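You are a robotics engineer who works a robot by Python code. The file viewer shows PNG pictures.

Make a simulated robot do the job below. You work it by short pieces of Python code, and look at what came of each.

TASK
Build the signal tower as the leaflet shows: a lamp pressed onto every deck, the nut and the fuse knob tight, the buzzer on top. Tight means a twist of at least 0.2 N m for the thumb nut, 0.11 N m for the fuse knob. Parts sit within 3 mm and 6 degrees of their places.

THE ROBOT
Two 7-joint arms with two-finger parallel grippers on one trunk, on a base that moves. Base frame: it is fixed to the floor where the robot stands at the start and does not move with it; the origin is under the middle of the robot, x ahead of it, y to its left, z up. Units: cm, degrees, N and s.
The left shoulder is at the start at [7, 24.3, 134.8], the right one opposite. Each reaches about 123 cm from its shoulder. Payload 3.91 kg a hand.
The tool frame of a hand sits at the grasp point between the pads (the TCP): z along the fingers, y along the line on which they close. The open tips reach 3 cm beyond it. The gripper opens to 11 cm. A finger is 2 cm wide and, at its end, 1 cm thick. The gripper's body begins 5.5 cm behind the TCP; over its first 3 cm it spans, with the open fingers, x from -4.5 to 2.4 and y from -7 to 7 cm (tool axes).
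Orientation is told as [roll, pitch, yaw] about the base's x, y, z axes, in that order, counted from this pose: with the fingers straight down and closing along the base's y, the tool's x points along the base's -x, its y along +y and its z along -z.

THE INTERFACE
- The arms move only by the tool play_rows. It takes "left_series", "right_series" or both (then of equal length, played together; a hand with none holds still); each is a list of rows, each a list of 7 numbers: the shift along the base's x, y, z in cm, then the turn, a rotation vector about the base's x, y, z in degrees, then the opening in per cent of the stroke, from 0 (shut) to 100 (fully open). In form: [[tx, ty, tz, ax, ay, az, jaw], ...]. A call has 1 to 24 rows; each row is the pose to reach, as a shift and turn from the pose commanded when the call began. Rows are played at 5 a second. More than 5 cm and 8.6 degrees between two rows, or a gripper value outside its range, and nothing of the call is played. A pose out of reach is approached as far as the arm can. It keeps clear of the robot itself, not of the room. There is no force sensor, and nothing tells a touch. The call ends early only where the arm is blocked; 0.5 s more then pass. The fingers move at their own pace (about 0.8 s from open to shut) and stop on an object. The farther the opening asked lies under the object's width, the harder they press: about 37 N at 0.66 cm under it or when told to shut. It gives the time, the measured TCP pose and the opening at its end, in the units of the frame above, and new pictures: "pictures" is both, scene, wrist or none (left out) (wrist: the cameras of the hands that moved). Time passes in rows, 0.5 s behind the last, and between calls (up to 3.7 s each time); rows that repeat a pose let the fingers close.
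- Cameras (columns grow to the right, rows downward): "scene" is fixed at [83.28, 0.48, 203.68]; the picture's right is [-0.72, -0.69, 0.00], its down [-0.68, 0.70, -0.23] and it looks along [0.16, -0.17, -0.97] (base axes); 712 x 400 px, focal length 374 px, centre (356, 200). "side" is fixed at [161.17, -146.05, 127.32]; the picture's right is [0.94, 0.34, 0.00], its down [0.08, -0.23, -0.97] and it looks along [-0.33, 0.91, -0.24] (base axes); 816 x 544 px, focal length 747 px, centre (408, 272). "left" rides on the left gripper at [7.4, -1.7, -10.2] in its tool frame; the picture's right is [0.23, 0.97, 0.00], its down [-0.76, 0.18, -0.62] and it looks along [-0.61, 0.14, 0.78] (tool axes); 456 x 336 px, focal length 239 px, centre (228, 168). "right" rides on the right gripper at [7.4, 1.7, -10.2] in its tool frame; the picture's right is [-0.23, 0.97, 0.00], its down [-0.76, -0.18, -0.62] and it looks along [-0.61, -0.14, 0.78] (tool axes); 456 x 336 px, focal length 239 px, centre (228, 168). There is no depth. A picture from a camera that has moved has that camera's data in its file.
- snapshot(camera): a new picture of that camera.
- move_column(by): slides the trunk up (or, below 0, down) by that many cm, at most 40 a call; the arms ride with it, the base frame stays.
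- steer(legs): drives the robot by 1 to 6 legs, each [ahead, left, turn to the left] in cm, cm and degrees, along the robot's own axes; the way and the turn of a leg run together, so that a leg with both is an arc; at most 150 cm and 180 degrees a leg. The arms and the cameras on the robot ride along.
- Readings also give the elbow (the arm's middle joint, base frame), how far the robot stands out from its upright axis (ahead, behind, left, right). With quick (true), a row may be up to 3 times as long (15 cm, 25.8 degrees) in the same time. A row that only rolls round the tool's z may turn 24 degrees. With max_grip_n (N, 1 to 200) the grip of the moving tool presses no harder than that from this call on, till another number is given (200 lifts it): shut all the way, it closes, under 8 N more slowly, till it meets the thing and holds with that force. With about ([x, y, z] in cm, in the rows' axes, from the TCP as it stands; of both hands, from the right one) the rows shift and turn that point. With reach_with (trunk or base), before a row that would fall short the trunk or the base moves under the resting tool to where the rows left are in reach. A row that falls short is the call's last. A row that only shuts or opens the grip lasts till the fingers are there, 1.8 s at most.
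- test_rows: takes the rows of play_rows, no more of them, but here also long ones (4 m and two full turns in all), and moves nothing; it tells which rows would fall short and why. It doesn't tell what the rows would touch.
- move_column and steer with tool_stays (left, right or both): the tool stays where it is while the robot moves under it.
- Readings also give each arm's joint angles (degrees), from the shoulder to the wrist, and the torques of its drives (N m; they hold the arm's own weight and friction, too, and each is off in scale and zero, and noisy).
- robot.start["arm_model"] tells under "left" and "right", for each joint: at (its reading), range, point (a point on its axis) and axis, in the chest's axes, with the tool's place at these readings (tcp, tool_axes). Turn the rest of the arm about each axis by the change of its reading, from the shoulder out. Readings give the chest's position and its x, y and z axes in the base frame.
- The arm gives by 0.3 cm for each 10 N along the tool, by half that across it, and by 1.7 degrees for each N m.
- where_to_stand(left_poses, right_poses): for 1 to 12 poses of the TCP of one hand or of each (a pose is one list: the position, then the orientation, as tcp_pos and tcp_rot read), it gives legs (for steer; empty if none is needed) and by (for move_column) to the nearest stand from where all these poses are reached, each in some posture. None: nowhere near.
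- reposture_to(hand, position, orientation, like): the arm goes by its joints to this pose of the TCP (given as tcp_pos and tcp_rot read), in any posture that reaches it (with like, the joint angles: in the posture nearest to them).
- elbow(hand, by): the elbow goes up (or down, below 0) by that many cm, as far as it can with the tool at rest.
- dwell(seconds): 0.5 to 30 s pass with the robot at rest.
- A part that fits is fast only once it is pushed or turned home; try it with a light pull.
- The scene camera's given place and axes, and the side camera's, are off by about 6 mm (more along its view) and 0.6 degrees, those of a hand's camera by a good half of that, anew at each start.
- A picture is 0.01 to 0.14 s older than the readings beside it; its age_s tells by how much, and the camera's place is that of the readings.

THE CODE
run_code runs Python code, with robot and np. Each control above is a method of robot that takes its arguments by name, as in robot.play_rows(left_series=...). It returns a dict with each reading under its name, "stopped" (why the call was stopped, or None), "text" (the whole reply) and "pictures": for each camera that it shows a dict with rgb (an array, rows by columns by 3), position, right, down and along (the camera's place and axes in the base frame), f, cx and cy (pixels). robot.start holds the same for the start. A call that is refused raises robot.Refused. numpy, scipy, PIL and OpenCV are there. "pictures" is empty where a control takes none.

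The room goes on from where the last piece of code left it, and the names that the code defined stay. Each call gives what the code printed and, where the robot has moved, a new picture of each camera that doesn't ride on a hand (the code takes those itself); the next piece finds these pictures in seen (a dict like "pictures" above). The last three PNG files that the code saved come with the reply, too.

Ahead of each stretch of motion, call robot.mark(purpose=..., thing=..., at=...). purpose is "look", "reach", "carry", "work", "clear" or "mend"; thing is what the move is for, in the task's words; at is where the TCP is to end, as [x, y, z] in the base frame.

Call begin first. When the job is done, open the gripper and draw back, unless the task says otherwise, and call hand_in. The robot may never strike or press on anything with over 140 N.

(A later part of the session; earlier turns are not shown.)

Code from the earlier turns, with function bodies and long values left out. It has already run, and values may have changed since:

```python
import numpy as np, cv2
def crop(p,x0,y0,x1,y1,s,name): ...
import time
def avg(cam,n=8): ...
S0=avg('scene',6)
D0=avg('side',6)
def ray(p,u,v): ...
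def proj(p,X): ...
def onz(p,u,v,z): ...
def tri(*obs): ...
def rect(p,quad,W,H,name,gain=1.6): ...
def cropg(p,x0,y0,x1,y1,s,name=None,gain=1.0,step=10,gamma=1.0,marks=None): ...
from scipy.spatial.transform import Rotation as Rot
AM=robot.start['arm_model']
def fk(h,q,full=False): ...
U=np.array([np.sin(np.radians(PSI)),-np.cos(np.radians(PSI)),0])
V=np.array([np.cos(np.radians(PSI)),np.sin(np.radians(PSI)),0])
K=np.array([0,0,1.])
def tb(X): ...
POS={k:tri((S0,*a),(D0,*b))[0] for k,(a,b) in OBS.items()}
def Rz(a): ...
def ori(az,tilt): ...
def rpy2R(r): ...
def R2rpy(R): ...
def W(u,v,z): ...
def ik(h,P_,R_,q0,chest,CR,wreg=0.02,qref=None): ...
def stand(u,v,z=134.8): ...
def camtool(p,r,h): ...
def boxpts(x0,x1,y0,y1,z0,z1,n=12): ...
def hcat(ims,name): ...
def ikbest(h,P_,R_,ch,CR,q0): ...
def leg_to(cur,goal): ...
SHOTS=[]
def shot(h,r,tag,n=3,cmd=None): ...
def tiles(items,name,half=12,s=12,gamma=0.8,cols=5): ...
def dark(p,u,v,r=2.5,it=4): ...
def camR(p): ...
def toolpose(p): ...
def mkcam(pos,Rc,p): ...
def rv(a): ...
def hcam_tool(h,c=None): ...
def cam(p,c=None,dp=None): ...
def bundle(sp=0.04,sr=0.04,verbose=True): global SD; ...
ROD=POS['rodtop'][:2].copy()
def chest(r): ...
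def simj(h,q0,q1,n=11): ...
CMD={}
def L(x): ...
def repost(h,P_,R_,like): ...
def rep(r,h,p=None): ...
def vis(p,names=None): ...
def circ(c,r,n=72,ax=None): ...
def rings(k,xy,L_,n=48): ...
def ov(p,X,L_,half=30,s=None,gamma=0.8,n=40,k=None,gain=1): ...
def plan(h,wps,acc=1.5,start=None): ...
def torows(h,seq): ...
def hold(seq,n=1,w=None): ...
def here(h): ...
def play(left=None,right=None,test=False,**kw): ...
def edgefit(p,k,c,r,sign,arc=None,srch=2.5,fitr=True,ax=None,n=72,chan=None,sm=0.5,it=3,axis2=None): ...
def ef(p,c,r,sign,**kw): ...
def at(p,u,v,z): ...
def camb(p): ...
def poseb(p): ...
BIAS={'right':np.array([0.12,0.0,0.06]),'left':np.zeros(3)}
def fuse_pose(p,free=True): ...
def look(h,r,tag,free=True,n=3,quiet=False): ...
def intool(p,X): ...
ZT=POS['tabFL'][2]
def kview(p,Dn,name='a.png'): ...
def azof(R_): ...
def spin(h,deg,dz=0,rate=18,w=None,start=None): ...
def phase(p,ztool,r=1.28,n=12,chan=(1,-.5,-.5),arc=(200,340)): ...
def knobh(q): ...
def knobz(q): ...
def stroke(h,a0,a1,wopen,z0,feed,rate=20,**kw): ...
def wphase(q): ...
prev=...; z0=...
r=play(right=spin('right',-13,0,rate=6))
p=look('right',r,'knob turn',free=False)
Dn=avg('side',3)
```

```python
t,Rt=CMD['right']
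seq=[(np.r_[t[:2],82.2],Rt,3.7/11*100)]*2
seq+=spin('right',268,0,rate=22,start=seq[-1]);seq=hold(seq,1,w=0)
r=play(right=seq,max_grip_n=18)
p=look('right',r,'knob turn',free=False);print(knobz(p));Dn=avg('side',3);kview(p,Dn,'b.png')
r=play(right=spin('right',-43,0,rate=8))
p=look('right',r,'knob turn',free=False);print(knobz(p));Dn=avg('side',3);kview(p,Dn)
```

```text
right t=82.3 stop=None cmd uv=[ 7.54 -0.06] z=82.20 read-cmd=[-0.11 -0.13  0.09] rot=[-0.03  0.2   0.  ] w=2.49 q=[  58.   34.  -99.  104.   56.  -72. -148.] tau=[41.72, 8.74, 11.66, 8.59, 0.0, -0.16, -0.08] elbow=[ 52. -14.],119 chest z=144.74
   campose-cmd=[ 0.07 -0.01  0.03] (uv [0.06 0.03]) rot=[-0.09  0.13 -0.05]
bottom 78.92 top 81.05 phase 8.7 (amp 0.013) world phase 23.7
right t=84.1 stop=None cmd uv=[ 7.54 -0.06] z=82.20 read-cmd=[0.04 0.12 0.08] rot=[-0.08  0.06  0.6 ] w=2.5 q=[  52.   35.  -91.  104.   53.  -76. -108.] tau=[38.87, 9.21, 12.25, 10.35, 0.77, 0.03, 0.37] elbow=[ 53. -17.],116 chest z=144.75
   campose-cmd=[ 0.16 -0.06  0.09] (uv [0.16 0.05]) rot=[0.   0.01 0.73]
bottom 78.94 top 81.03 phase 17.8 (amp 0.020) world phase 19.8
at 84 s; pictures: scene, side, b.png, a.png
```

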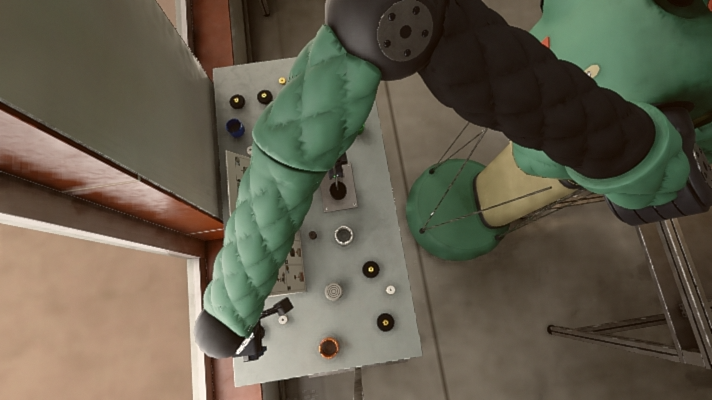

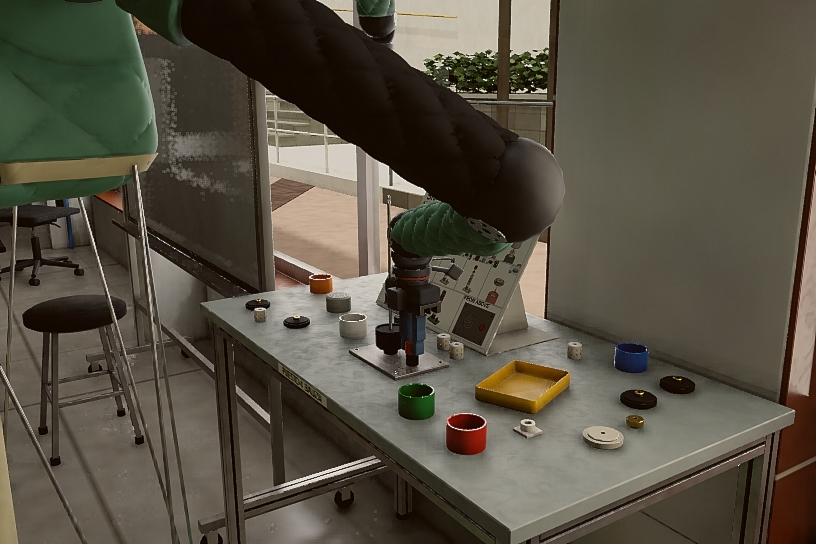

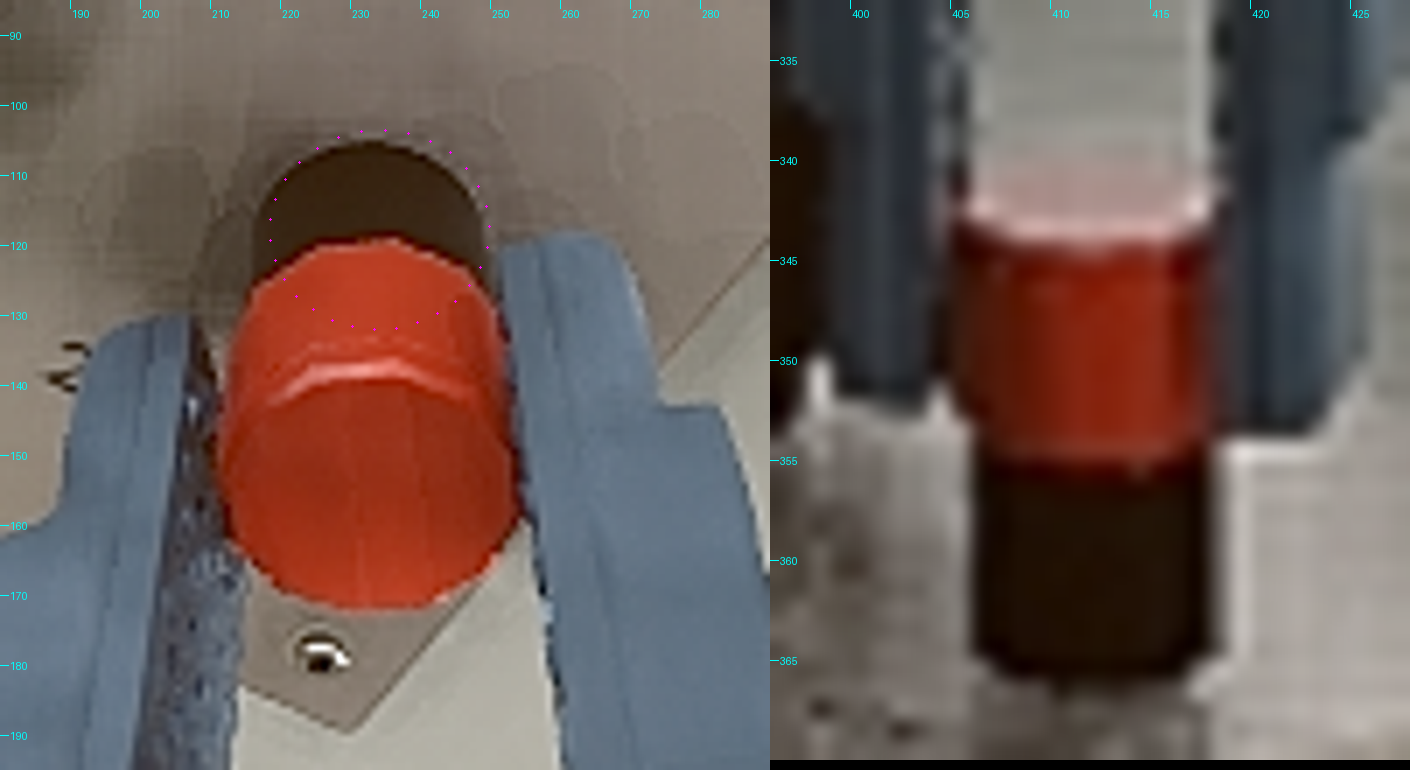

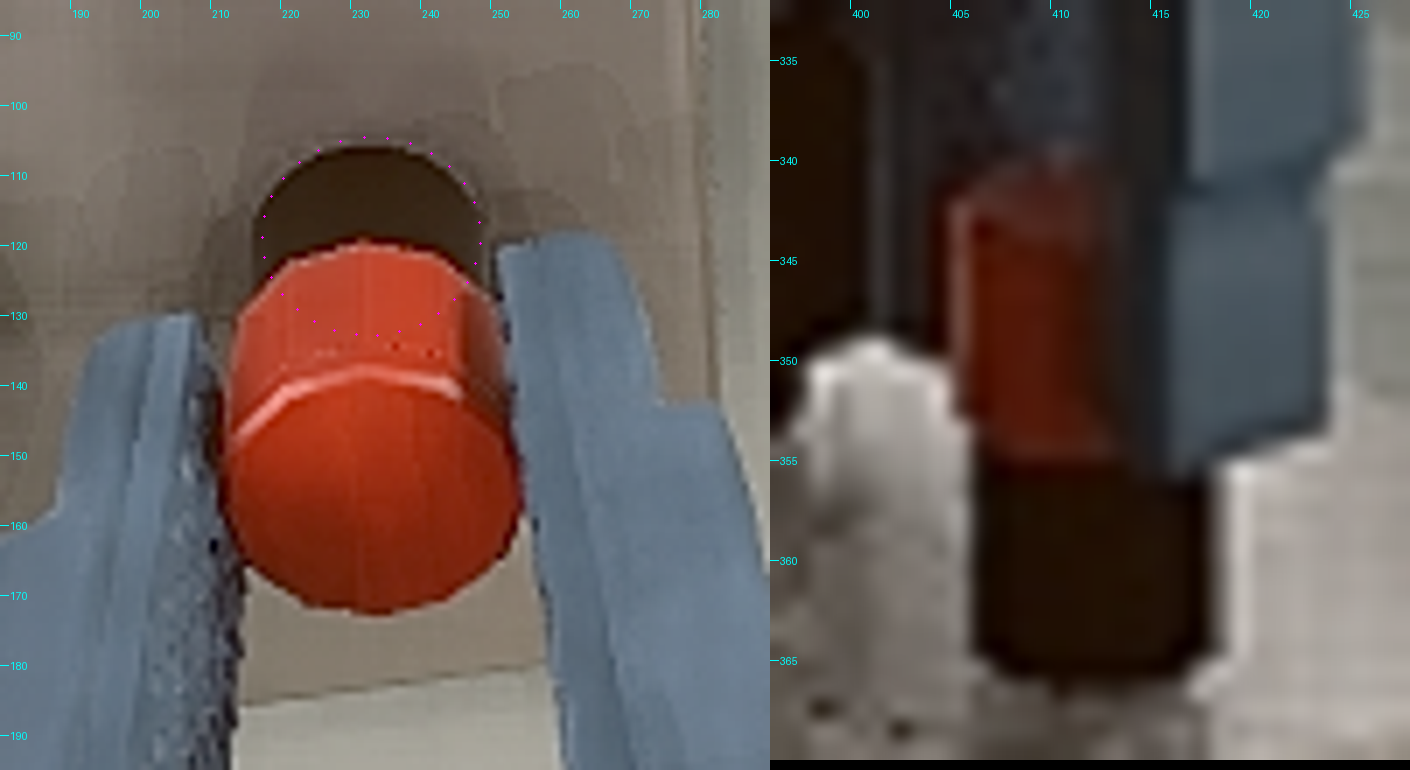

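```python
def boxs(x0,x1,y0,y1,z0,z1,d=0.6):
    g=lambda a,b:np.linspace(a,b,max(2,int(np.ceil(abs(b-a)/d))+1))
    X,Y,Z=np.meshgrid(g(x0,x1),g(y0,y1),g(z0,z1),indexing='ij');m=np.zeros(X.shape,bool)
    m[[0,-1]]=1;m[:,[0,-1]]=1;m[:,:,[0,-1]]=1
    return np.stack([X[m],Y[m],Z[m]],1)
def sph(c,r_,n=150):
    i=np.arange(n)+.5;ph=np.arccos(1-2*i/n);th=np.pi*(1+5**.5)*i;return np.array(c)+r_*np.stack([np.cos(th)*np.sin(ph),np.sin(th)*np.sin(ph),np.cos(ph)],1)
_B={}
for h,s in(('left',-1),('right',1)):
    a=np.linspace(0,2*np.pi,30);fl=np.concatenate([np.stack([4*np.cos(a),4*np.sin(a),a*0+z],1) for z in(-11,-12.5,-14,-15.5)])
    _B[h]=np.concatenate([boxs(-2.3,2.4,-5.7,5.7,-10.5,-5.5),boxs(-4.5,-2,-2.4,2.4,-9.6,-5.5),fl,sph([0,0,-19],5.2,300),sph([8.1,s*1.9,-11.1],1.8),sph([5.5,s*1.3,-12.2],1.2,40),sph([6.5,s*1.5,-14],0.8,20)])
def handpts(h,w):
    f=[]
    for s in(-1,1):
        f+=[boxs(-1,1,s*w/2,s*(w/2+1.0),.3,3,.5),boxs(-1,1,s*w/2,s*(w/2+1.5),-5.5,.3),boxs(-1.3,1.3,s*w/2,s*(w/2+1.6),-7.5,-4.5)]
    return np.concatenate(f+[_B[h]])
DIM=dict(deck=(2.8,1.91),lamp=(1.27,2.67),dead=(1.27,2.67),red=(2.8,3.76),green=(2.8,3.76),blue=(2.8,3.76),white=(2.8,3.76),orange=(2.8,3.76),cap=(2.8,1.37),nut=(1.3,1.36),buzzer=(2.8,3.47))
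def dim(n): return DIM.get(n) or DIM[n[:4]]
ONTAB=['deckR1','deckR2','deckL1','deckL2','deckL3','lampR','lampM1','lampM2','lampL1','lampL2','dead','red','green','blue','white','orange','cap','nut','buzzer']
TOWER=dict(top=81.75)
def sdcyl(X,c,r_,z0,z1):
    a=np.linalg.norm(X[:,:2]-np.array(c[:2]),axis=1)-r_;b=np.maximum(z0-X[:,2],X[:,2]-z1)
    return np.minimum(np.maximum(a,b),0)+np.hypot(np.maximum(a,0),np.maximum(b,0))
def sdbox(X,c,A,hs):
    q=np.abs((X-c)@A)-hs;return np.linalg.norm(np.maximum(q,0),axis=1)+np.minimum(q.max(1),0)
lf={n:tri((cam(S0),*a),(cam(D0),*b))[0] for n,a,b in [('TL',(235.5,299),(427,188.7)),('TR',(225.5,150),(549.5,213)),('BR',(293,171),(486.5,355.5)),('BL',(305.5,291),(375.5,303))]}
e1=lf['TR']+lf['BR']-lf['TL']-lf['BL'];e2=lf['TL']+lf['TR']-lf['BL']-lf['BR'];hs_l=np.array([np.linalg.norm(e1)/4+.2,np.linalg.norm(e2)/4+.3,.5]);e1/=np.linalg.norm(e1);e2/=np.linalg.norm(e2);A_l=np.stack([e1,e2,np.cross(e1,e2)],1);c_l=sum(lf.values())/4-A_l[:,2]*.3
tr=[onz(cam(S0),*uv,ZT+2.3) for uv in((277,122),(312,102.5),(327.5,126),(292,147))];c_t=np.mean(tr,0)-K*1.15;e1=tr[1]-tr[0];e2=tr[2]-tr[1];hs_t=np.array([np.linalg.norm(e1)/2+.2,np.linalg.norm(e2)/2+.2,1.25]);e1/=np.linalg.norm(e1);A_t=np.stack([e1,np.cross(K,e1),K],1)
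AT=np.stack([U,V,K],1)
def obstacles(X,skip=()):
    d={n:sdcyl(X,POS[n],dim(n)[0],ZT,ZT+dim(n)[1]) for n in ONTAB if n not in skip}
    d['leaflet']=sdbox(X,c_l,A_l,hs_l);d['prop']=sdbox(X,W(-10.2,26,ZT+.1),AT,np.array([21.2,11,.3]));d['tray']=sdbox(X,c_t,A_t,hs_t)
    d['stand']=sdcyl(X,POS['fuse'],2.2,ZT,ZT+1.5);d['knob']=sdcyl(X,POS['holder'],1.3,ZT,81.0);d['plate']=sdbox(X,W(2.7,0,ZT+.3),AT,np.array([8.5,6,.35]))
    d['rod']=sdcyl(X,ROD,.32,ZT,107.3);d['tower']=sdcyl(X,ROD,2.8,ZT,TOWER['top']);d['table']=X[:,2]-ZT;d['wall']=41.5-(X[:,:2]-ROD)@V[:2]
    return {k:float(v.min()) for k,v in d.items() if k not in skip}
def clear(h,seq,skip=(),held=None,top=3,sub=2):
    best={};prev=here(h)[0] if len(seq)>1 else seq[0]
    for i,(t,Rt,j) in enumerate(seq):
        for s in np.arange(1,sub+1)/sub:
            tt=prev[0]+(t-prev[0])*s;w=max(j*.11,held[1]*2 if held else 0);X=handpts(h,w)@Rt.T+tt
            if held:
                c=tt+Rt@held[0];X=np.concatenate([X,circ(c,held[1],24),circ(c+K*held[2],held[1],24)])
            for k,v in obstacles(X,skip).items():
                if v<best.get(k,(99,))[0]:best[k]=(round(v,2),i)
        prev=(t,Rt,j)
    return sorted(best.items(),key=lambda kv:kv[1][0])[:top]
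CORNER=np.array([-1.,0,3]);HC_=dict(deck=0.3,lamp=0.6,lens=0.8,cap=0.3)
def kind(n): return n[:4] if n[:4] in('deck','lamp') else 'cap' if n=='cap' else 'lens'
def grasp(n,az,tilt=45):
    R_=ori(az,tilt);return np.r_[POS[n][:2],ZT+HC_[kind(n)]]-R_@CORNER,R_
for n,h in [('deckL1','left'),('lampL1','left'),('white','left'),('deckR1','right'),('lampR','right'),('blue','right'),('deckL2','left'),('lampM1','right'),('green','right'),('deckL3','left'),('lampL2','left'),('orange','left'),('deckR2','right'),('lampM2','right'),('red','right'),('cap','right')]:
    o=[]
    for az in ([-60,-40,-20,0,20] if h=='left' else [-20,0,20,40,60,75,90]):
        t,R_=grasp(n,az);c=clear(h,[(t,R_,(dim(n)[0]*2+1.8)/.11)],skip=(n,'table'),top=1,sub=1)[0];o.append(f'{az}:{c[0]} {c[1][0]}')
    print(n,tb(POS[n]),' | '.join(o))
```

```text
deckL1 [-27.55  -7.33] -60:lampL1 1.17 | -40:lampL1 1.17 | -20:lampL1 2.0 | 0:lampL1 2.04 | 20:lampL1 2.41
lampL1 [-35.02 -12.74] -60:deckL2 3.28 | -40:deckL2 3.5 | -20:deckL1 3.74 | 0:deckL1 3.07 | 20:deckL1 3.01
white [-15.35   0.03] -60:deckL1 3.82 | -40:deckL1 3.6 | -20:deckL1 4.69 | 0:plate 4.81 | 20:plate 4.51
deckR1 [41.16 22.59] -20:nut 2.63 | 0:nut 3.23 | 20:nut 2.48 | 40:nut 2.48 | 60:nut 2.48 | 75:deckR2 2.55 | 90:deckR2 2.73
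lampR [19.98 28.95] -20:leaflet 0.26 | 0:leaflet 3.49 | 20:blue 4.36 | 40:blue 3.93 | 60:blue 2.04 | 75:blue 1.93 | 90:blue 0.38
blue [29.46 33.83] -20:lampR 3.26 | 0:deckR2 3.31 | 20:deckR2 2.96 | 40:deckR2 3.38 | 60:deckR2 2.43 | 75:deckR2 2.43 | 90:wall 1.97
deckL2 [-44.83  -9.41] -60:lampL1 4.96 | -40:lampL1 4.21 | -20:lampL1 4.04 | 0:lampL1 3.39 | 20:lampL1 2.95
lampM1 [ 7.59 10.12] -20:rod -0.15 | 0:knob -0.06 | 20:knob -0.11 | 40:knob 0.66 | 60:plate 1.21 | 75:plate 1.01 | 90:plate 0.95
green [24.15 -9.83] -20:red 5.78 | 0:red 5.5 | 20:red 4.75 | 40:red 2.98 | 60:red 2.48 | 75:red 1.76 | 90:red 1.96
deckL3 [-42.34  32.42] -60:lampL2 3.24 | -40:lampL2 2.65 | -20:lampL2 2.71 | 0:lampL2 1.17 | 20:lampL2 1.18
lampL2 [-39.33  22.96] -60:deckL3 3.77 | -40:deckL3 3.72 | -20:leaflet 3.86 | 0:leaflet 1.9 | 20:leaflet -0.14
orange [-49.66   9.34] -60:buzzer 10.39 | -40:deckL2 9.07 | -20:deckL2 8.42 | 0:deckL2 7.27 | 20:buzzer 6.73
deckR2 [40.61 32.83] -20:deckR1 1.93 | 0:deckR1 1.93 | 20:deckR1 1.93 | 40:deckR1 2.15 | 60:deckR1 1.98 | 75:deckR1 1.94 | 90:deckR1 2.42
lampM2 [ 2.04 10.97] -20:tower -0.81 | 0:tower -0.81 | 20:rod -0.28 | 40:tower 0.12 | 60:leaflet 1.09 | 75:leaflet 0.79 | 90:leaflet 0.69
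red [ 37.63 -10.  ] -20:green 4.82 | 0:green 5.52 | 20:stand 5.68 | 40:stand 4.25 | 60:stand 3.51 | 75:stand 3.56 | 90:stand 3.24
cap [47.52  7.51] -20:stand 2.53 | 0:stand 3.46 | 20:stand 3.28 | 40:nut 3.81 | 60:nut 2.32 | 75:nut 1.71 | 90:nut 1.81
at 84 s; pictures: none, as the robot has not moved
```

```python
robot.mark(purpose='clear',thing='fuse knob',at=L(CMD['right'][0]+K*5))
t,Rt=CMD['right'];g,Rg=grasp('deckR1',0)
s1=[(t,Rt,4.2/11*100)]
s2=plan('right',[dict(p=t+K*6,b=3,v=2.5),dict(p=W(24,6,89),R=ori(0,20),w=6,b=8),dict(p=g+K*6-BIAS['right'],R=Rg,w=7.4)],start=s1[-1])
print(len(s2),clear('right',s1+s2,skip=('knob',)))
play(right=s1+s2,test=True)
r=play(right=s1)
robot.mark(purpose='reach',thing='deck',at=L(g))
r=play(right=s2)
p=look('right',r,'deckR1 hover')
cropg(p,0,0,456,260,3.3,'a.png',step=20,marks=[uv for n,uv in vis(p)]);print(vis(p))
```

```text
14 [('tower', (1.15, 0)), ('rod', (1.54, 2)), ('plate', (2.58, 0))]
15 rows; every row is in reach
right t=88.9 stop=None cmd uv=[41.06 21.1 ] z=85.05 read-cmd=[-0.06  0.02  0.01] rot=[ 0.04  0.06 -0.03] w=7.4 q=[  48.   56.  -83.   93.   13.  -38. -104.] tau=[36.04, 22.64, 14.0, 8.36, 0.23, 0.06, 0.1] elbow=[ 67. -28.],123 chest z=144.81
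   campose-cmd=[ 0.13  0.04 -0.02] (uv [0.08 0.11]) rot=[0.08 0.05 0.08]
[('nut', array([328.5 , 238.37])), ('deckR1', array([243.37, 159.79])), ('deckR2', array([218.48,  48.85])), ('blue', array([91.18, 57.15])), ('lampR', array([ 16.42, 133.6 ]))]
at 89 s; pictures: scene, side, a.png
```

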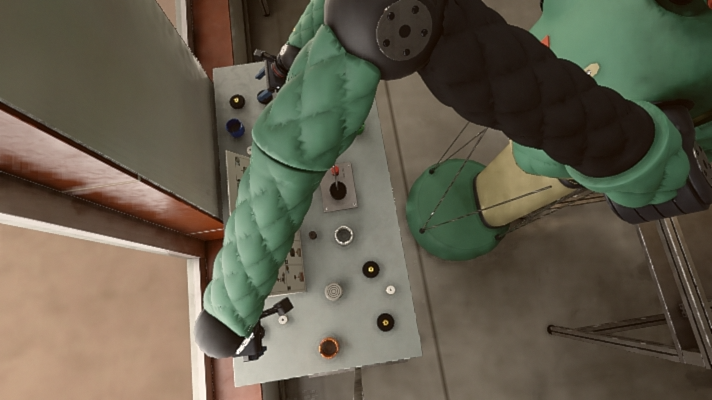

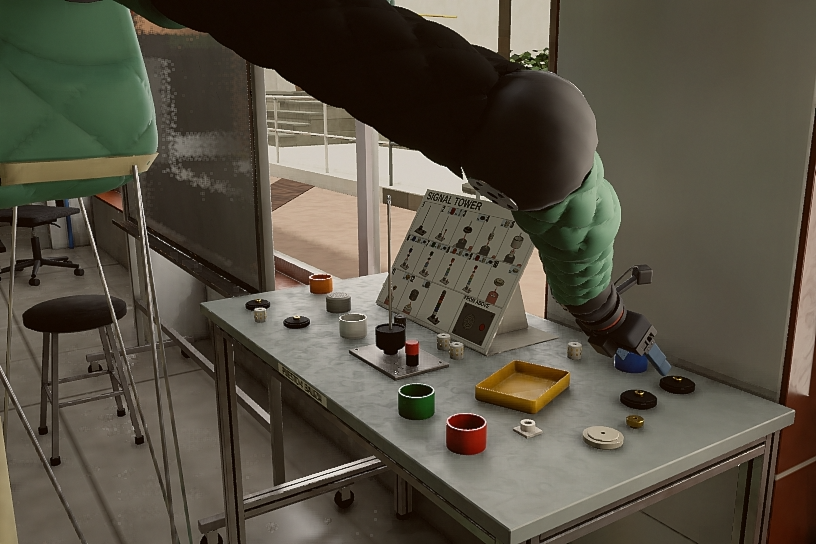

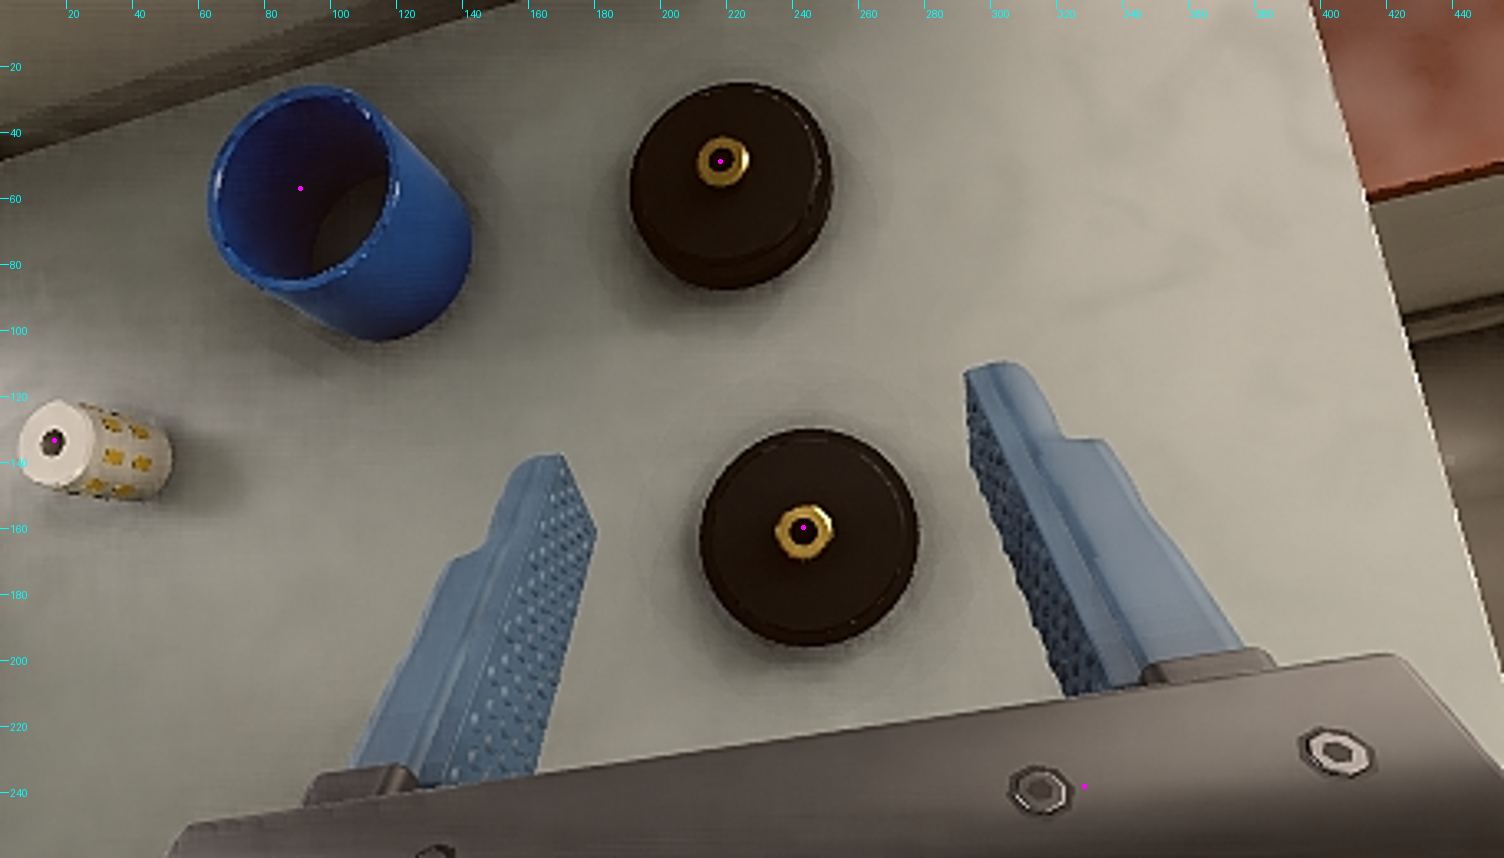

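```python
def addobs(p,n,r_,sign=1,sg=0.35,**kw):
    o=edgefit(p,cam(p),POS[n],r_,sign,**kw);p.setdefault('obs',{})[n]=(*o['uv'],sg);print('  ',n,np.array(o['uv']),'pred',proj(cam(p),POS[n]),'r %.3f rms %.2f n %d'%(o['r'],o['rms'],o['n']));return o
addobs(p,'deckR1',.36);addobs(p,'deckR2',.36);addobs(p,'lampR',.41,sg=.5);addobs(p,'blue',2.8,arc=[(60,210)],sg=.6,chan=[1,0,-.3]);pR1=p
ch,CR=chest(r)
tgt=W(-30,-6,104);ql=ikbest('left',tgt,ori(-15,45),ch,CR,np.array([45,58,-80,102,10,-55,-100.]));print(ql,tb(ql[3]))
gl,Rl=grasp('deckL1',-15)
robot.mark(purpose='reach',thing='deck',at=L(gl))
try:
    r=repost('left',tgt,ori(-15,45),ql[0]);p=look('left',r,'left ready')
    cropg(p,0,0,456,260,3.3,'a.png',step=20,marks=[uv for n,uv in vis(p)]);print(vis(p))
except robot.Refused as e: print('refused',e)
```

```text
deckR1 [243.6  161.12] pred [243.37 159.79] r 0.352 rms 0.12 n 72
   deckR2 [218.74  48.47] pred [218.48  48.85] r 0.348 rms 0.11 n 72
   lampR [ 16.06 134.28] pred [ 16.42 133.6 ] r 0.398 rms 0.14 n 72
   blue [91.02 56.3 ] pred [91.18 57.15] r 2.856 rms 0.11 n 29
(array([  36.9 ,   75.27,  -73.75,  136.72,   11.9 ,  -51.38, -110.77]), np.float64(0.01101407020439092), np.float64(7.282357521136248), array([ 25.75,  -7.97, 131.76])) [-75.13 -42.75]
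refused it found no way there; nothing moved
at 89 s; pictures: scene, side
```

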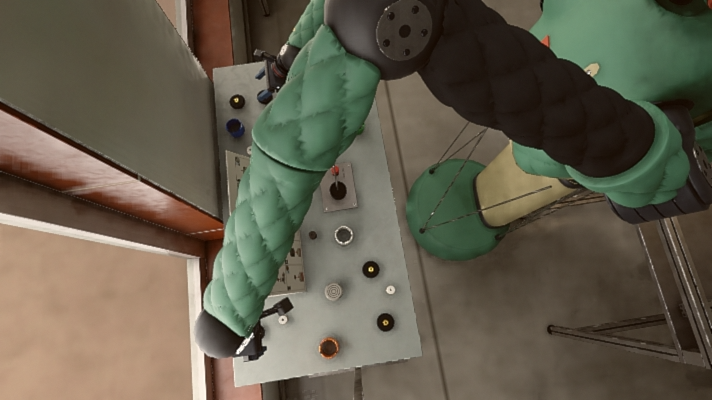

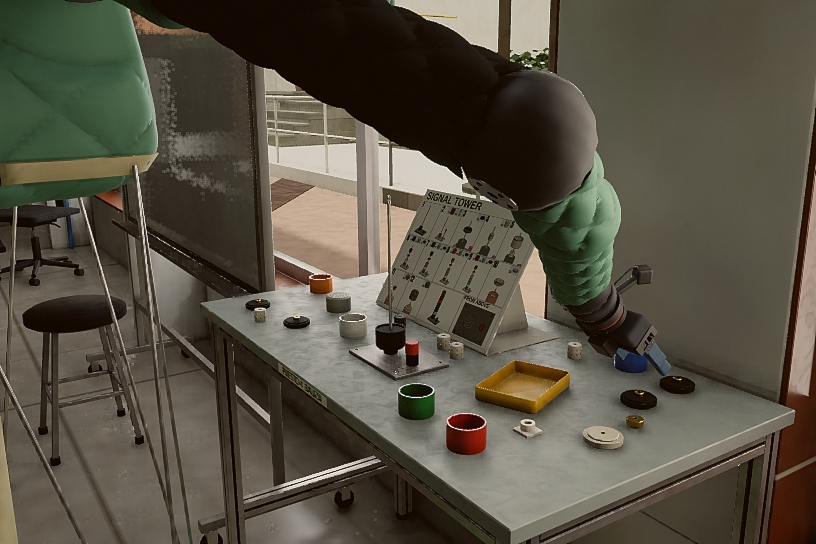

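```python
from scipy.optimize import minimize
def fkv(h,Q):
    m=AM[h];n=len(Q);R=np.tile(np.eye(3),(n,1,1));t=np.zeros((n,3));pts=[]
    for i in range(7):
        a=np.array(m['axis'][i]);a=a/np.linalg.norm(a);p_=np.array(m['point'][i]);pts.append(R@p_+t)
        Ri=Rot.from_rotvec(np.radians(Q[:,i]-m['at'][i])[:,None]*a).as_matrix()
        t=np.einsum('nij,nj->ni',R,p_-Ri@p_)+t;R=R@Ri
    f=lambda X:(X@CR.T+ch)
    return f(R@np.array(m['tcp'])+t),f(pts[5]),f(pts[3]),f(pts[1])
def tbv(X): return np.stack([(X[:,:2]-ROD)@U[:2],(X[:,:2]-ROD)@V[:2],X[:,2]],1)
q0=np.array(r['left_joint angles']);lo,hi=np.array(AM['left']['range']).T
tgt=gl+K*12;ql=ikbest('left',tgt,Rl,ch,CR,np.array([25,58,-70,115,0,-45,-100.]));print(ql,tb(ql[3]));qg=ql[0]
def pathcost(x,nv,verbose=False):
    Qs=[q0]+list(x.reshape(nv,7))+[qg];c=0;s=np.linspace(0,1,11)[:,None]
    for a_,b_ in zip(Qs[:-1],Qs[1:]):
        T,Wr,E,S=[tbv(X) for X in fkv('left',a_*(1-s)+b_*s)]
        d=T[-1]-T[0];tt=np.clip((T-T[0])@d/(d@d+1e-9),0,1);dev=np.linalg.norm(T-T[0]-tt[:,None]*d,axis=1);sink=min(T[0,2],T[-1,2])-T[:,2]
        X=np.concatenate([T,(T+Wr)/2,Wr,(Wr*2+E)/3,(Wr+2*E)/3,E])
        wb=np.hypot(np.maximum(X[:,0]+66,0),np.maximum(np.abs(X[:,1]-2)-8,0));wall=43-X[:,1]
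        rod=np.linalg.norm(np.c_[X[:,:2],np.maximum(X[:,2]-108,0)],axis=1);lfl=np.linalg.norm(np.c_[np.maximum(-31-X[:,0],0),np.maximum(22-X[:,1],0),np.maximum(X[:,2]-103,0)],axis=1)
        body=np.hypot(X[:,0]-1,X[:,1]+60)-16;low=X[:,2]-74
        m=np.min([wb,wall,rod,lfl,body,low],0)
        c+=np.sum(np.maximum(dev-15,0)**2)+np.sum(np.maximum(sink-2.5,0)**2)*2+np.sum(np.maximum(16-m,0)**2)
        c+=np.linalg.norm(np.diff(T,axis=0),axis=1).sum()*.3+np.linalg.norm(np.diff(E,axis=0),axis=1).sum()*.1+np.abs(b_-a_).max()*.05
        if verbose: print('seg',b_.round(0),'dev %.1f sink %.1f clear %.1f'%(dev.max(),sink.max(),m.min()),'\n tcp',T[::2].round(0).tolist(),'\n elbow',E[::2].round(0).tolist())
    return c
rng=np.random.default_rng(0);BEST={}
for nv in(1,2):
    res=[];t0=time.time()
    for i in range(6):
        x0=np.concatenate([q0+(qg-q0)*(j+1)/(nv+1)+rng.normal(0,15,7)+np.array([-10,-30,0,-15,0,0,0]) for j in range(nv)])
        bd=[(a_+2,b_-2) for a_,b_ in zip(lo,hi)]*nv;x0=np.clip(x0,*np.array(bd).T)
        s_=minimize(pathcost,x0,args=(nv,),method='L-BFGS-B',bounds=bd,options=dict(maxiter=80));res.append((s_.fun,s_.x))
        if time.time()-t0>25:break
    res.sort(key=lambda a:a[0]);print(nv,[round(a[0]) for a in res]);pathcost(res[0][1],nv,True);BEST[nv]=res[0][1]
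```

```text
(array([  25.19,   67.77,  -74.74,  128.3 ,   -4.56,  -48.87, -104.29]), np.float64(0.006220033997970761), np.float64(15.698685778252838), array([ 27.8 ,  -9.72, 123.79])) [-72.43 -42.89]
1 [399, 399, 399, 399, 399, 399]
seg [105. -21.  48.  53.  52.  90.  33.] dev 20.8 sink 0.0 clear 14.3 
 tcp [[-37.0, 18.0, 123.0], [-50.0, 22.0, 135.0], [-58.0, 24.0, 150.0], [-58.0, 25.0, 166.0], [-51.0, 26.0, 179.0], [-39.0, 27.0, 188.0]] 
 elbow [[-10.0, -10.0, 173.0], [-10.0, -8.0, 171.0], [-10.0, -7.0, 168.0], [-9.0, -6.0, 166.0], [-8.0, -5.0, 163.0], [-7.0, -5.0, 160.0]]
seg [  25.   68.  -75.  128.   -5.  -49. -104.] dev 23.1 sink 0.0 clear 12.5 
 tcp [[-39.0, 27.0, 188.0], [-55.0, 17.0, 195.0], [-42.0, 18.0, 196.0], [-23.0, 28.0, 170.0], [-17.0, 23.0, 125.0], [-28.0, -9.0, 91.0]] 
 elbow [[-7.0, -5.0, 160.0], [-22.0, 0.0, 147.0], [-37.0, -3.0, 133.0], [-51.0, -13.0, 122.0], [-63.0, -28.0, 119.0], [-72.0, -43.0, 124.0]]
2 [83, 86, 86, 86, 89, 90]
seg [108. -21. 112. 142. -24. 113.  98.] dev 14.9 sink 1.7 clear 15.9 
 tcp [[-37.0, 18.0, 123.0], [-43.0, 2.0, 122.0], [-47.0, -13.0, 125.0], [-47.0, -25.0, 133.0], [-44.0, -32.0, 142.0], [-39.0, -35.0, 150.0]] 
 elbow [[-10.0, -10.0, 173.0], [-9.0, -8.0, 171.0], [-9.0, -7.0, 168.0], [-9.0, -6.0, 165.0], [-8.0, -5.0, 162.0], [-8.0, -4.0, 159.0]]
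seg [-15.  75. -11. 142.  16. 105. -25.] dev 9.0 sink 0.0 clear 19.5 
 tcp [[-39.0, -35.0, 150.0], [-43.0, -41.0, 149.0], [-42.0, -43.0, 151.0], [-40.0, -40.0, 152.0], [-36.0, -35.0, 148.0], [-34.0, -34.0, 138.0]] 
 elbow [[-8.0, -4.0, 159.0], [-26.0, -0.0, 139.0], [-43.0, -10.0, 120.0], [-58.0, -28.0, 112.0], [-69.0, -46.0, 116.0], [-76.0, -54.0, 130.0]]
seg [  25.   68.  -75.  128.   -5.  -49. -104.] dev 15.1 sink 0.0 clear 17.1 
 tcp [[-34.0, -34.0, 138.0], [-24.0, -27.0, 133.0], [-18.0, -20.0, 123.0], [-17.0, -13.0, 111.0], [-20.0, -10.0, 99.0], [-28.0, -9.0, 91.0]] 
 elbow [[-76.0, -54.0, 130.0], [-75.0, -53.0, 128.0], [-75.0, -51.0, 126.0], [-74.0, -48.0, 125.0], [-73.0, -46.0, 124.0], [-72.0, -43.0, 124.0]]
at 89 s; pictures: none, as the robot has not moved
```

```python
def segd(X,A,B):
    d=B-A;t=np.clip(((X-A)*d).sum(1)/(d*d).sum(1),0,1);return np.linalg.norm(X-A-t[:,None]*d,axis=1)
def pc2(x,nv,verbose=False):
    c=pathcost(x,nv,verbose);Qs=[q0]+list(x.reshape(nv,7))+[qg];s=np.linspace(0,1,11)[:,None]
    Q=np.concatenate([a_*(1-s)+b_*s for a_,b_ in zip(Qs[:-1],Qs[1:])]);T,Wr,E,S=[tbv(X) for X in fkv('left',Q)]
    m=np.min([segd(X,S,E) for X in(T,(T+Wr)/2,Wr)],0)
    if verbose:print('self',m.min())
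    return c+np.sum(np.maximum(26-m,0)**2)
res=[];t0=time.time();bd=[(a_+3,b_-3) for a_,b_ in zip(lo,hi)];bd[3]=(10,136);bd[5]=(-95,95);bd=bd*2
for i in range(5):
    x0=np.clip(BEST[2]+rng.normal(0,12*(i>0),14),*np.array(bd).T)
    s_=minimize(pc2,x0,args=(2,),method='L-BFGS-B',bounds=bd,options=dict(maxiter=100));res.append((s_.fun,s_.x))
    if time.time()-t0>35:break
res.sort(key=lambda a:a[0]);print([round(a[0]) for a in res]);pc2(res[0][1],2,True);VIA=res[0][1].reshape(2,7)
```

```text
[86, 86, 86, 86, 86]
seg [107. -20. 117. 136. -28.  95.  92.] dev 13.0 sink 2.5 clear 15.9 
 tcp [[-37.0, 18.0, 123.0], [-44.0, 4.0, 121.0], [-48.0, -10.0, 123.0], [-50.0, -21.0, 129.0], [-50.0, -29.0, 137.0], [-47.0, -34.0, 146.0]] 
 elbow [[-10.0, -10.0, 173.0], [-10.0, -8.0, 171.0], [-9.0, -7.0, 168.0], [-9.0, -5.0, 165.0], [-9.0, -4.0, 161.0], [-8.0, -4.0, 158.0]]
seg [-15.  68.  -5. 135.  16.  95. -30.] dev 14.2 sink 0.0 clear 19.0 
 tcp [[-47.0, -34.0, 146.0], [-51.0, -43.0, 148.0], [-49.0, -45.0, 155.0], [-44.0, -39.0, 158.0], [-38.0, -30.0, 152.0], [-34.0, -27.0, 137.0]] 
 elbow [[-8.0, -4.0, 158.0], [-25.0, -0.0, 138.0], [-41.0, -10.0, 119.0], [-55.0, -27.0, 110.0], [-66.0, -45.0, 112.0], [-74.0, -56.0, 124.0]]
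seg [  25.   68.  -75.  128.   -5.  -49. -104.] dev 15.1 sink 0.0 clear 17.1 
 tcp [[-34.0, -27.0, 137.0], [-25.0, -20.0, 131.0], [-19.0, -13.0, 122.0], [-17.0, -9.0, 110.0], [-21.0, -8.0, 99.0], [-28.0, -9.0, 91.0]] 
 elbow [[-74.0, -56.0, 124.0], [-73.0, -53.0, 123.0], [-73.0, -50.0, 123.0], [-73.0, -48.0, 123.0], [-73.0, -45.0, 123.0], [-72.0, -43.0, 124.0]]
self 25.95180749384115
at 89 s; pictures: none, as the robot has not moved
```

```python
robot.mark(purpose='reach',thing='deck',at=L(gl))
try:
    for q in VIA:
        T,A=fk('left',q);u_,_,v_=np.linalg.svd(CR@A)
        r=repost('left',ch+CR@T,u_@v_,q);rep(r,'left')
        if r['stopped'] or np.abs(np.array(r['left_joint angles'])-q).max()>20: raise RuntimeError('off plan')
    r=repost('left',tgt,Rl,qg);p=look('left',r,'left ready')
    cropg(p,0,0,456,260,3.3,'a.png',step=20,marks=[uv for n,uv in vis(p)]);print(vis(p))
except (robot.Refused,RuntimeError) as e: print('refused',e)
```

```text
left t=92.5 stop=None cmd uv=[-47.34 -33.71] z=145.90 read-cmd=[-0.07 -0.01 -0.07] rot=[ 0.02  0.06 -0.23] w=11.03 q=[126.  -7. 132. 137. -32. 105. 113.] tau=[41.94, -5.37, -15.69, -1.59, -0.57, -0.03, 0.0] elbow=[-20.  -8.],175 chest z=144.76
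refused off plan
at 93 s; pictures: scene, side
```

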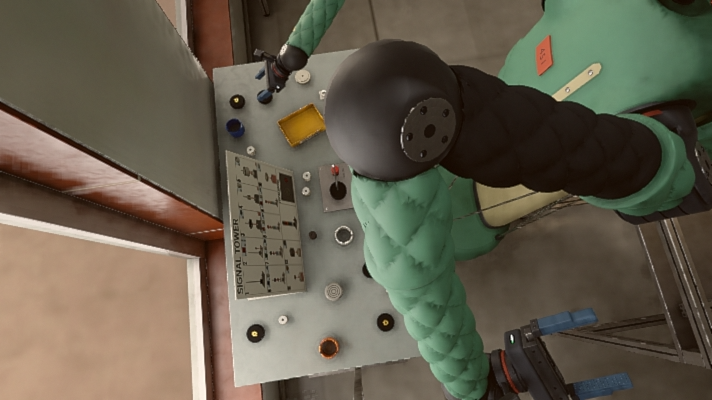

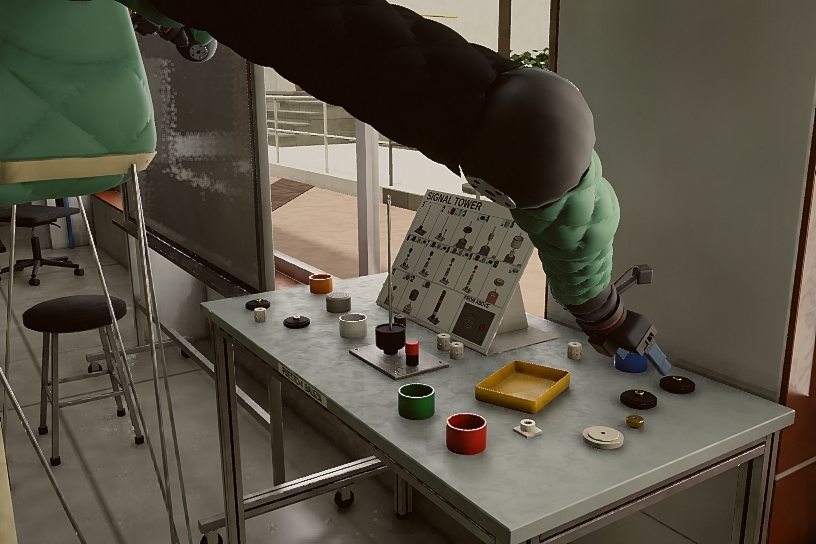

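```python
q0=np.array(r['left_joint angles']);ch,CR=chest(r)
pc2(VIA[1],1,True)
res=[];t0=time.time();bd=[(a_+14,b_-14) for a_,b_ in zip(lo,hi)];bd[3]=(10,134);bd[5]=(-95,98)
for i in range(8):
    x0=np.clip(VIA[1]+rng.normal(0,25*(i>0),7),*np.array(bd).T)
    s_=minimize(pc2,x0,args=(1,),method='L-BFGS-B',bounds=bd,options=dict(maxiter=100));res.append((s_.fun,s_.x))
    if time.time()-t0>35:break
res.sort(key=lambda a:a[0]);print([round(a[0]) for a in res]);pc2(res[0][1],1,True);V2=res[0][1]
```

```text
seg [-15.  68.  -5. 135.  16.  95. -30.] dev 17.1 sink 0.0 clear 15.4 
 tcp [[-48.0, -35.0, 146.0], [-52.0, -46.0, 146.0], [-50.0, -50.0, 154.0], [-45.0, -43.0, 159.0], [-39.0, -32.0, 154.0], [-34.0, -27.0, 137.0]] 
 elbow [[-20.0, -8.0, 174.0], [-35.0, -1.0, 151.0], [-49.0, -8.0, 129.0], [-59.0, -25.0, 116.0], [-68.0, -43.0, 115.0], [-74.0, -56.0, 124.0]]
seg [  25.   68.  -75.  128.   -5.  -49. -104.] dev 15.1 sink 0.0 clear 17.1 
 tcp [[-34.0, -27.0, 137.0], [-25.0, -20.0, 131.0], [-19.0, -13.0, 122.0], [-17.0, -9.0, 110.0], [-21.0, -8.0, 99.0], [-28.0, -9.0, 91.0]] 
 elbow [[-74.0, -56.0, 124.0], [-73.0, -53.0, 123.0], [-73.0, -50.0, 123.0], [-73.0, -48.0, 123.0], [-73.0, -45.0, 123.0], [-73.0, -43.0, 124.0]]
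self 24.70020208526654
[66, 66, 66, 66, 66, 66, 66, 66]
seg [-22.  64.  -6. 131.  12.  98.  14.] dev 15.4 sink 0.0 clear 16.0 
 tcp [[-48.0, -35.0, 146.0], [-52.0, -45.0, 146.0], [-51.0, -48.0, 154.0], [-46.0, -40.0, 158.0], [-40.0, -28.0, 149.0], [-35.0, -28.0, 129.0]] 
 elbow [[-20.0, -8.0, 174.0], [-34.0, -1.0, 150.0], [-47.0, -9.0, 126.0], [-58.0, -26.0, 112.0], [-66.0, -46.0, 111.0], [-72.0, -60.0, 121.0]]
seg [  25.   68.  -75.  128.   -5.  -49. -104.] dev 15.2 sink 0.0 clear 17.1 
 tcp [[-35.0, -28.0, 129.0], [-25.0, -21.0, 125.0], [-19.0, -15.0, 117.0], [-17.0, -10.0, 107.0], [-20.0, -8.0, 97.0], [-28.0, -9.0, 91.0]] 
 elbow [[-72.0, -60.0, 121.0], [-72.0, -56.0, 120.0], [-72.0, -52.0, 120.0], [-72.0, -49.0, 121.0], [-72.0, -46.0, 122.0], [-73.0, -43.0, 124.0]]
self 25.90258671759181
at 93 s; pictures: none, as the robot has not moved
```

```python
try:
    T,A=fk('left',V2);u_,_,v_=np.linalg.svd(CR@A)
    r=repost('left',ch+CR@T,u_@v_,V2);rep(r,'left');q0=np.array(r['left_joint angles'])
    tgt=gl+K*8;qg=ikbest('left',tgt,Rl,ch,CR,qg)[0]
    c=pc2(np.zeros(0),0,True);print(c)
    if r['stopped'] or c>60: raise RuntimeError('check the last stretch')
    r=repost('left',tgt,Rl,qg);p=look('left',r,'left ready')
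    cropg(p,0,0,456,260,3.3,'a.png',step=20,marks=[uv for n,uv in vis(p)]);print(vis(p))
except (robot.Refused,RuntimeError) as e: print('refused',e)
```

```text
refused it found no way there; nothing moved
at 93 s; pictures: scene, side
```

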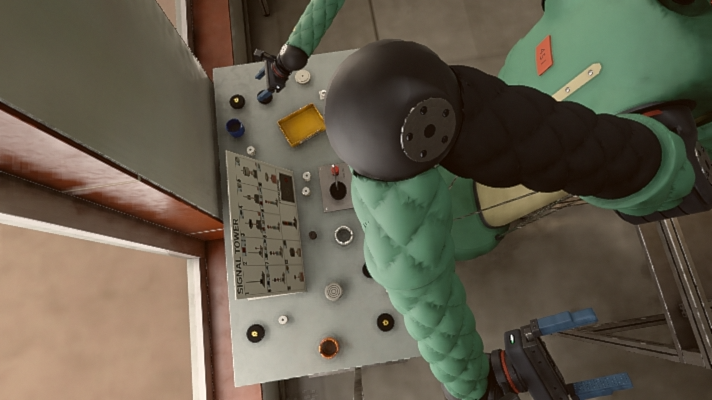

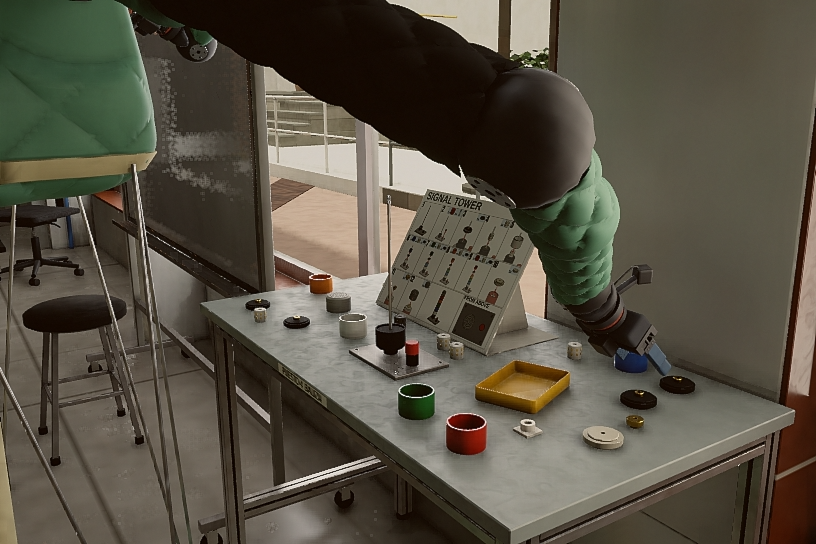

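```python
def seginfo(a_,b_):
    s=np.linspace(0,1,21)[:,None];T,Wr,E,S=[tbv(X) for X in fkv('left',a_*(1-s)+b_*s)]
    d=T[-1]-T[0];tt=np.clip((T-T[0])@d/(d@d+1e-9),0,1);dev=np.linalg.norm(T-T[0]-tt[:,None]*d,axis=1).max();sink=(min(T[0,2],T[-1,2])-T[:,2]).max()
    return dev,sink,T[-1]
def relax(q):
    T,A=fk('left',q);u_,_,v_=np.linalg.svd(CR@A);return ikbest('left',ch+CR@T,u_@v_,ch,CR,q)[0]
print('via1 relaxed',relax(VIA[0]).round(0),'actual',q0.round(0));print('V2 relaxed',relax(V2).round(0),seginfo(q0,relax(V2)))
def pc3(x):
    d1,s1,_=seginfo(q0,x);mid=(lo+hi)/2;half=(hi-lo)/2
    # null-space gradient of the joint-centring cost should vanish
    T,A=fk('left',x);J=[]
    for i in range(7):
        e=np.zeros(7);e[i]=.1;T2,A2=fk('left',x+e);J.append(np.r_[T2-T,Rot.from_matrix(A2@A.T).as_rotvec()*57.3])
    nv=np.linalg.svd(np.array(J).T)[2][-1];g=(((x-mid)/half)**5/half)@nv
    return pc2(x,1)+3*max(d1-13,0)**2+5*max(s1-1,0)**2+(g*4000)**2
res=[];t0=time.time()
for i in range(8):
    x0=np.clip(V2+rng.normal(0,25*(i>0),7),*np.array(bd).T)
    s_=minimize(pc3,x0,method='L-BFGS-B',bounds=bd,options=dict(maxiter=50));res.append((s_.fun,s_.x))
    if time.time()-t0>40:break
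res.sort(key=lambda a:a[0])
for c,x in res:print(round(c),x.round(0),relax(x).round(0),seginfo(q0,x),seginfo(x,qg)[:2])
```

```text
via1 relaxed [111. -18. 120. 136. -29.  97.  96.] actual [126.  -7. 132. 137. -32. 105. 113.]
V2 relaxed [-18.  25.  14. 131.   0.  93.  55.] (np.float64(9.219032065335965), np.float64(0.0), array([-34.96, -27.73, 129.44]))
69 [-37.  58.  -1. 133.   2.  98.  42.] [-35.  34.  10. 133.  -4.  98.  69.] (np.float64(13.315696834688843), np.float64(0.0), array([-33.18, -34.76, 123.16])) (np.float64(15.41449754188928), np.float64(0.0))
69 [-37.  58.  -1. 133.   2.  98.  38.] [-34.  33.  10. 133.  -4.  99.  65.] (np.float64(13.31619419241738), np.float64(0.0), array([-33.17, -34.77, 123.17])) (np.float64(15.414902688901373), np.float64(0.0))
69 [-37.  58.  -1. 133.   2.  98.  34.] [-34.  33.  11. 133.  -4.  99.  61.] (np.float64(13.315366455310201), np.float64(0.0), array([-33.16, -34.78, 123.16])) (np.float64(15.414979601032035), np.float64(0.0))
69 [-37.  58.  -1. 133.   2.  98.  33.] [-34.  33.  11. 133.  -4.  99.  61.] (np.float64(13.316069207537046), np.float64(0.0), array([-33.16, -34.77, 123.16])) (np.float64(15.414327240618478), np.float64(0.0))
69 [-37.  58.  -1. 133.   2.  98.  -2.] [-34.  31.  11. 133.  -4.  99.  27.] (np.float64(13.315442080976753), np.float64(0.0), array([-33.16, -34.78, 123.16])) (np.float64(15.414452034667283), np.float64(0.0))
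69 [-37.  58.  -1. 133.   2.  98.  -6.] [-34.  31.  11. 133.  -4.  99.  24.] (np.float64(13.315470028348972), np.float64(0.0), array([-33.15, -34.78, 123.16])) (np.float64(15.41497666186418), np.float64(0.0))
69 [-37.  58.  -1. 133.   2.  98.  14.] [-34.  31.  11. 133.  -4.  99.  43.] (np.float64(13.315207048385064), np.float64(0.0), array([-33.16, -34.78, 123.16])) (np.float64(15.41516897969693), np.float64(0.0))
69 [-37.  58.  -1. 133.   2.  98. -13.] [-34.  31.  11. 133.  -4.  99.  17.] (np.float64(13.315589257073968), np.float64(0.0), array([-33.15, -34.78, 123.16])) (np.float64(15.414920931387293), np.float64(0.0))
at 93 s; pictures: none, as the robot has not moved
```

```python
cands=[]
for j4,j6,j3 in((125,85,30),(120,70,30),(125,85,50),(115,60,55),(125,85,70)):
    b2=list(bd);b2[3]=(10,j4);b2[5]=(-90,j6);b2[2]=(-100,j3)
    def f_(x):
        d1,s1,_=seginfo(q0,x);d2,s2,_=seginfo(q0,relax(x)) if False else (0,0,0)
        return pc2(x,1)+4*max(d1-13,0)**2+5*max(s1-1,0)**2
    s_=minimize(f_,np.clip(V2,*np.array(b2).T),method='L-BFGS-B',bounds=b2,options=dict(maxiter=60));x=s_.x;xr=relax(x)
    print(round(s_.fun),x.round(0),seginfo(q0,x),'relaxed',xr.round(0),seginfo(q0,xr)[:2],'next',seginfo(xr,qg)[:2]);cands.append(x)
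```

```text
86 [-33.  51. -20. 125.  24.  85.  14.] (np.float64(13.938704299896091), np.float64(0.0), array([-30.57, -28.34, 113.2 ])) relaxed [-31.  54. -23. 125.  26.  86.  11.] (np.float64(14.483045955126265), np.float64(0.0)) next (np.float64(15.610086278297414), np.float64(0.21793851380328988))
75 [-49.  33.  16. 120.  -3.  70.  14.] (np.float64(13.159126781673883), np.float64(0.0), array([-41.47, -28.54, 108.65])) relaxed [-40.  12.  28. 120. -22.  75.  39.] (np.float64(11.303084861225264), np.float64(0.0)) next (np.float64(24.281218973205593), np.float64(0.0))
86 [-33.  51. -20. 125.  24.  85.  14.] (np.float64(13.938704299896091), np.float64(0.0), array([-30.57, -28.34, 113.2 ])) relaxed [-31.  54. -23. 125.  26.  86.  11.] (np.float64(14.483045955126265), np.float64(0.0)) next (np.float64(15.610086278297414), np.float64(0.21793851380328988))
82 [-52.  17.  28. 115.   2.  60.  -0.] (np.float64(13.787907849997708), np.float64(0.0), array([-52.65, -33.07, 102.77])) relaxed [-42.   2.  39. 115. -18.  63.  21.] (np.float64(12.974055809574942), np.float64(0.0)) next (np.float64(23.09602995106129), np.float64(0.0))
86 [-33.  51. -20. 125.  24.  85.  14.] (np.float64(13.938704299896091), np.float64(0.0), array([-30.57, -28.34, 113.2 ])) relaxed [-31.  54. -23. 125.  26.  86.  11.] (np.float64(14.483045955126265), np.float64(0.0)) next (np.float64(15.610086278297414), np.float64(0.21793851380328988))
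at 93 s; pictures: none, as the robot has not moved
```

```python
def tryq(q):
    T,A=fk('left',q);u_,_,v_=np.linalg.svd(CR@A)
    try: r=repost('left',ch+CR@T,u_@v_,q);rep(r,'left');return r
    except robot.Refused as e: print('refused',q.round(0),e)
for q in (cands[0],cands[1],q0+(cands[0]-q0)*.8,q0+(cands[0]-q0)*.65,q0+(cands[0]-q0)*.5):
    r_=tryq(q)
    if r_: r=r_;q0=np.array(r['left_joint angles']);break
tgt=gl+K*8;qg=ikbest('left',tgt,Rl,ch,CR,qg)[0]
print(pc2(np.zeros(0),0,True))
```

```text
refused [-33.  51. -20. 125.  24.  85.  14.] it found no way there; nothing moved
refused [-49.  33.  16. 120.  -3.  70.  14.] it found no way there; nothing moved
refused [ -1.  39.  11. 127.  13.  89.  34.] it found no way there; nothing moved
refused [ 23.  31.  33. 129.   4.  92.  49.] it found no way there; nothing moved
left t=94.7 stop=None cmd uv=[-50.51 -40.75] z=157.10 read-cmd=[-0.05 -0.02 -0.04] rot=[ 0.07  0.16 -0.07] w=11.03 q=[110.  -1.  85. 131. -17. 108. 136.] tau=[39.98, -4.9, -19.69, -5.29, -1.07, -0.62, -0.09] elbow=[-27.  -3.],164 chest z=144.71
seg [  23.   66.  -75.  124.   -8.  -47. -103.] dev 55.5 sink 0.0 clear 13.1 
 tcp [[-51.0, -42.0, 157.0], [-51.0, -52.0, 171.0], [-40.0, -42.0, 188.0], [-22.0, -10.0, 184.0], [-14.0, 13.0, 140.0], [-28.0, -9.0, 87.0]] 
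 elbow [[-27.0, -3.0, 164.0], [-38.0, -2.0, 150.0], [-48.0, -6.0, 136.0], [-57.0, -16.0, 125.0], [-65.0, -29.0, 120.0], [-72.0, -43.0, 122.0]]
self 27.22424036534009
5444.038947097367
at 95 s; pictures: scene, side
```

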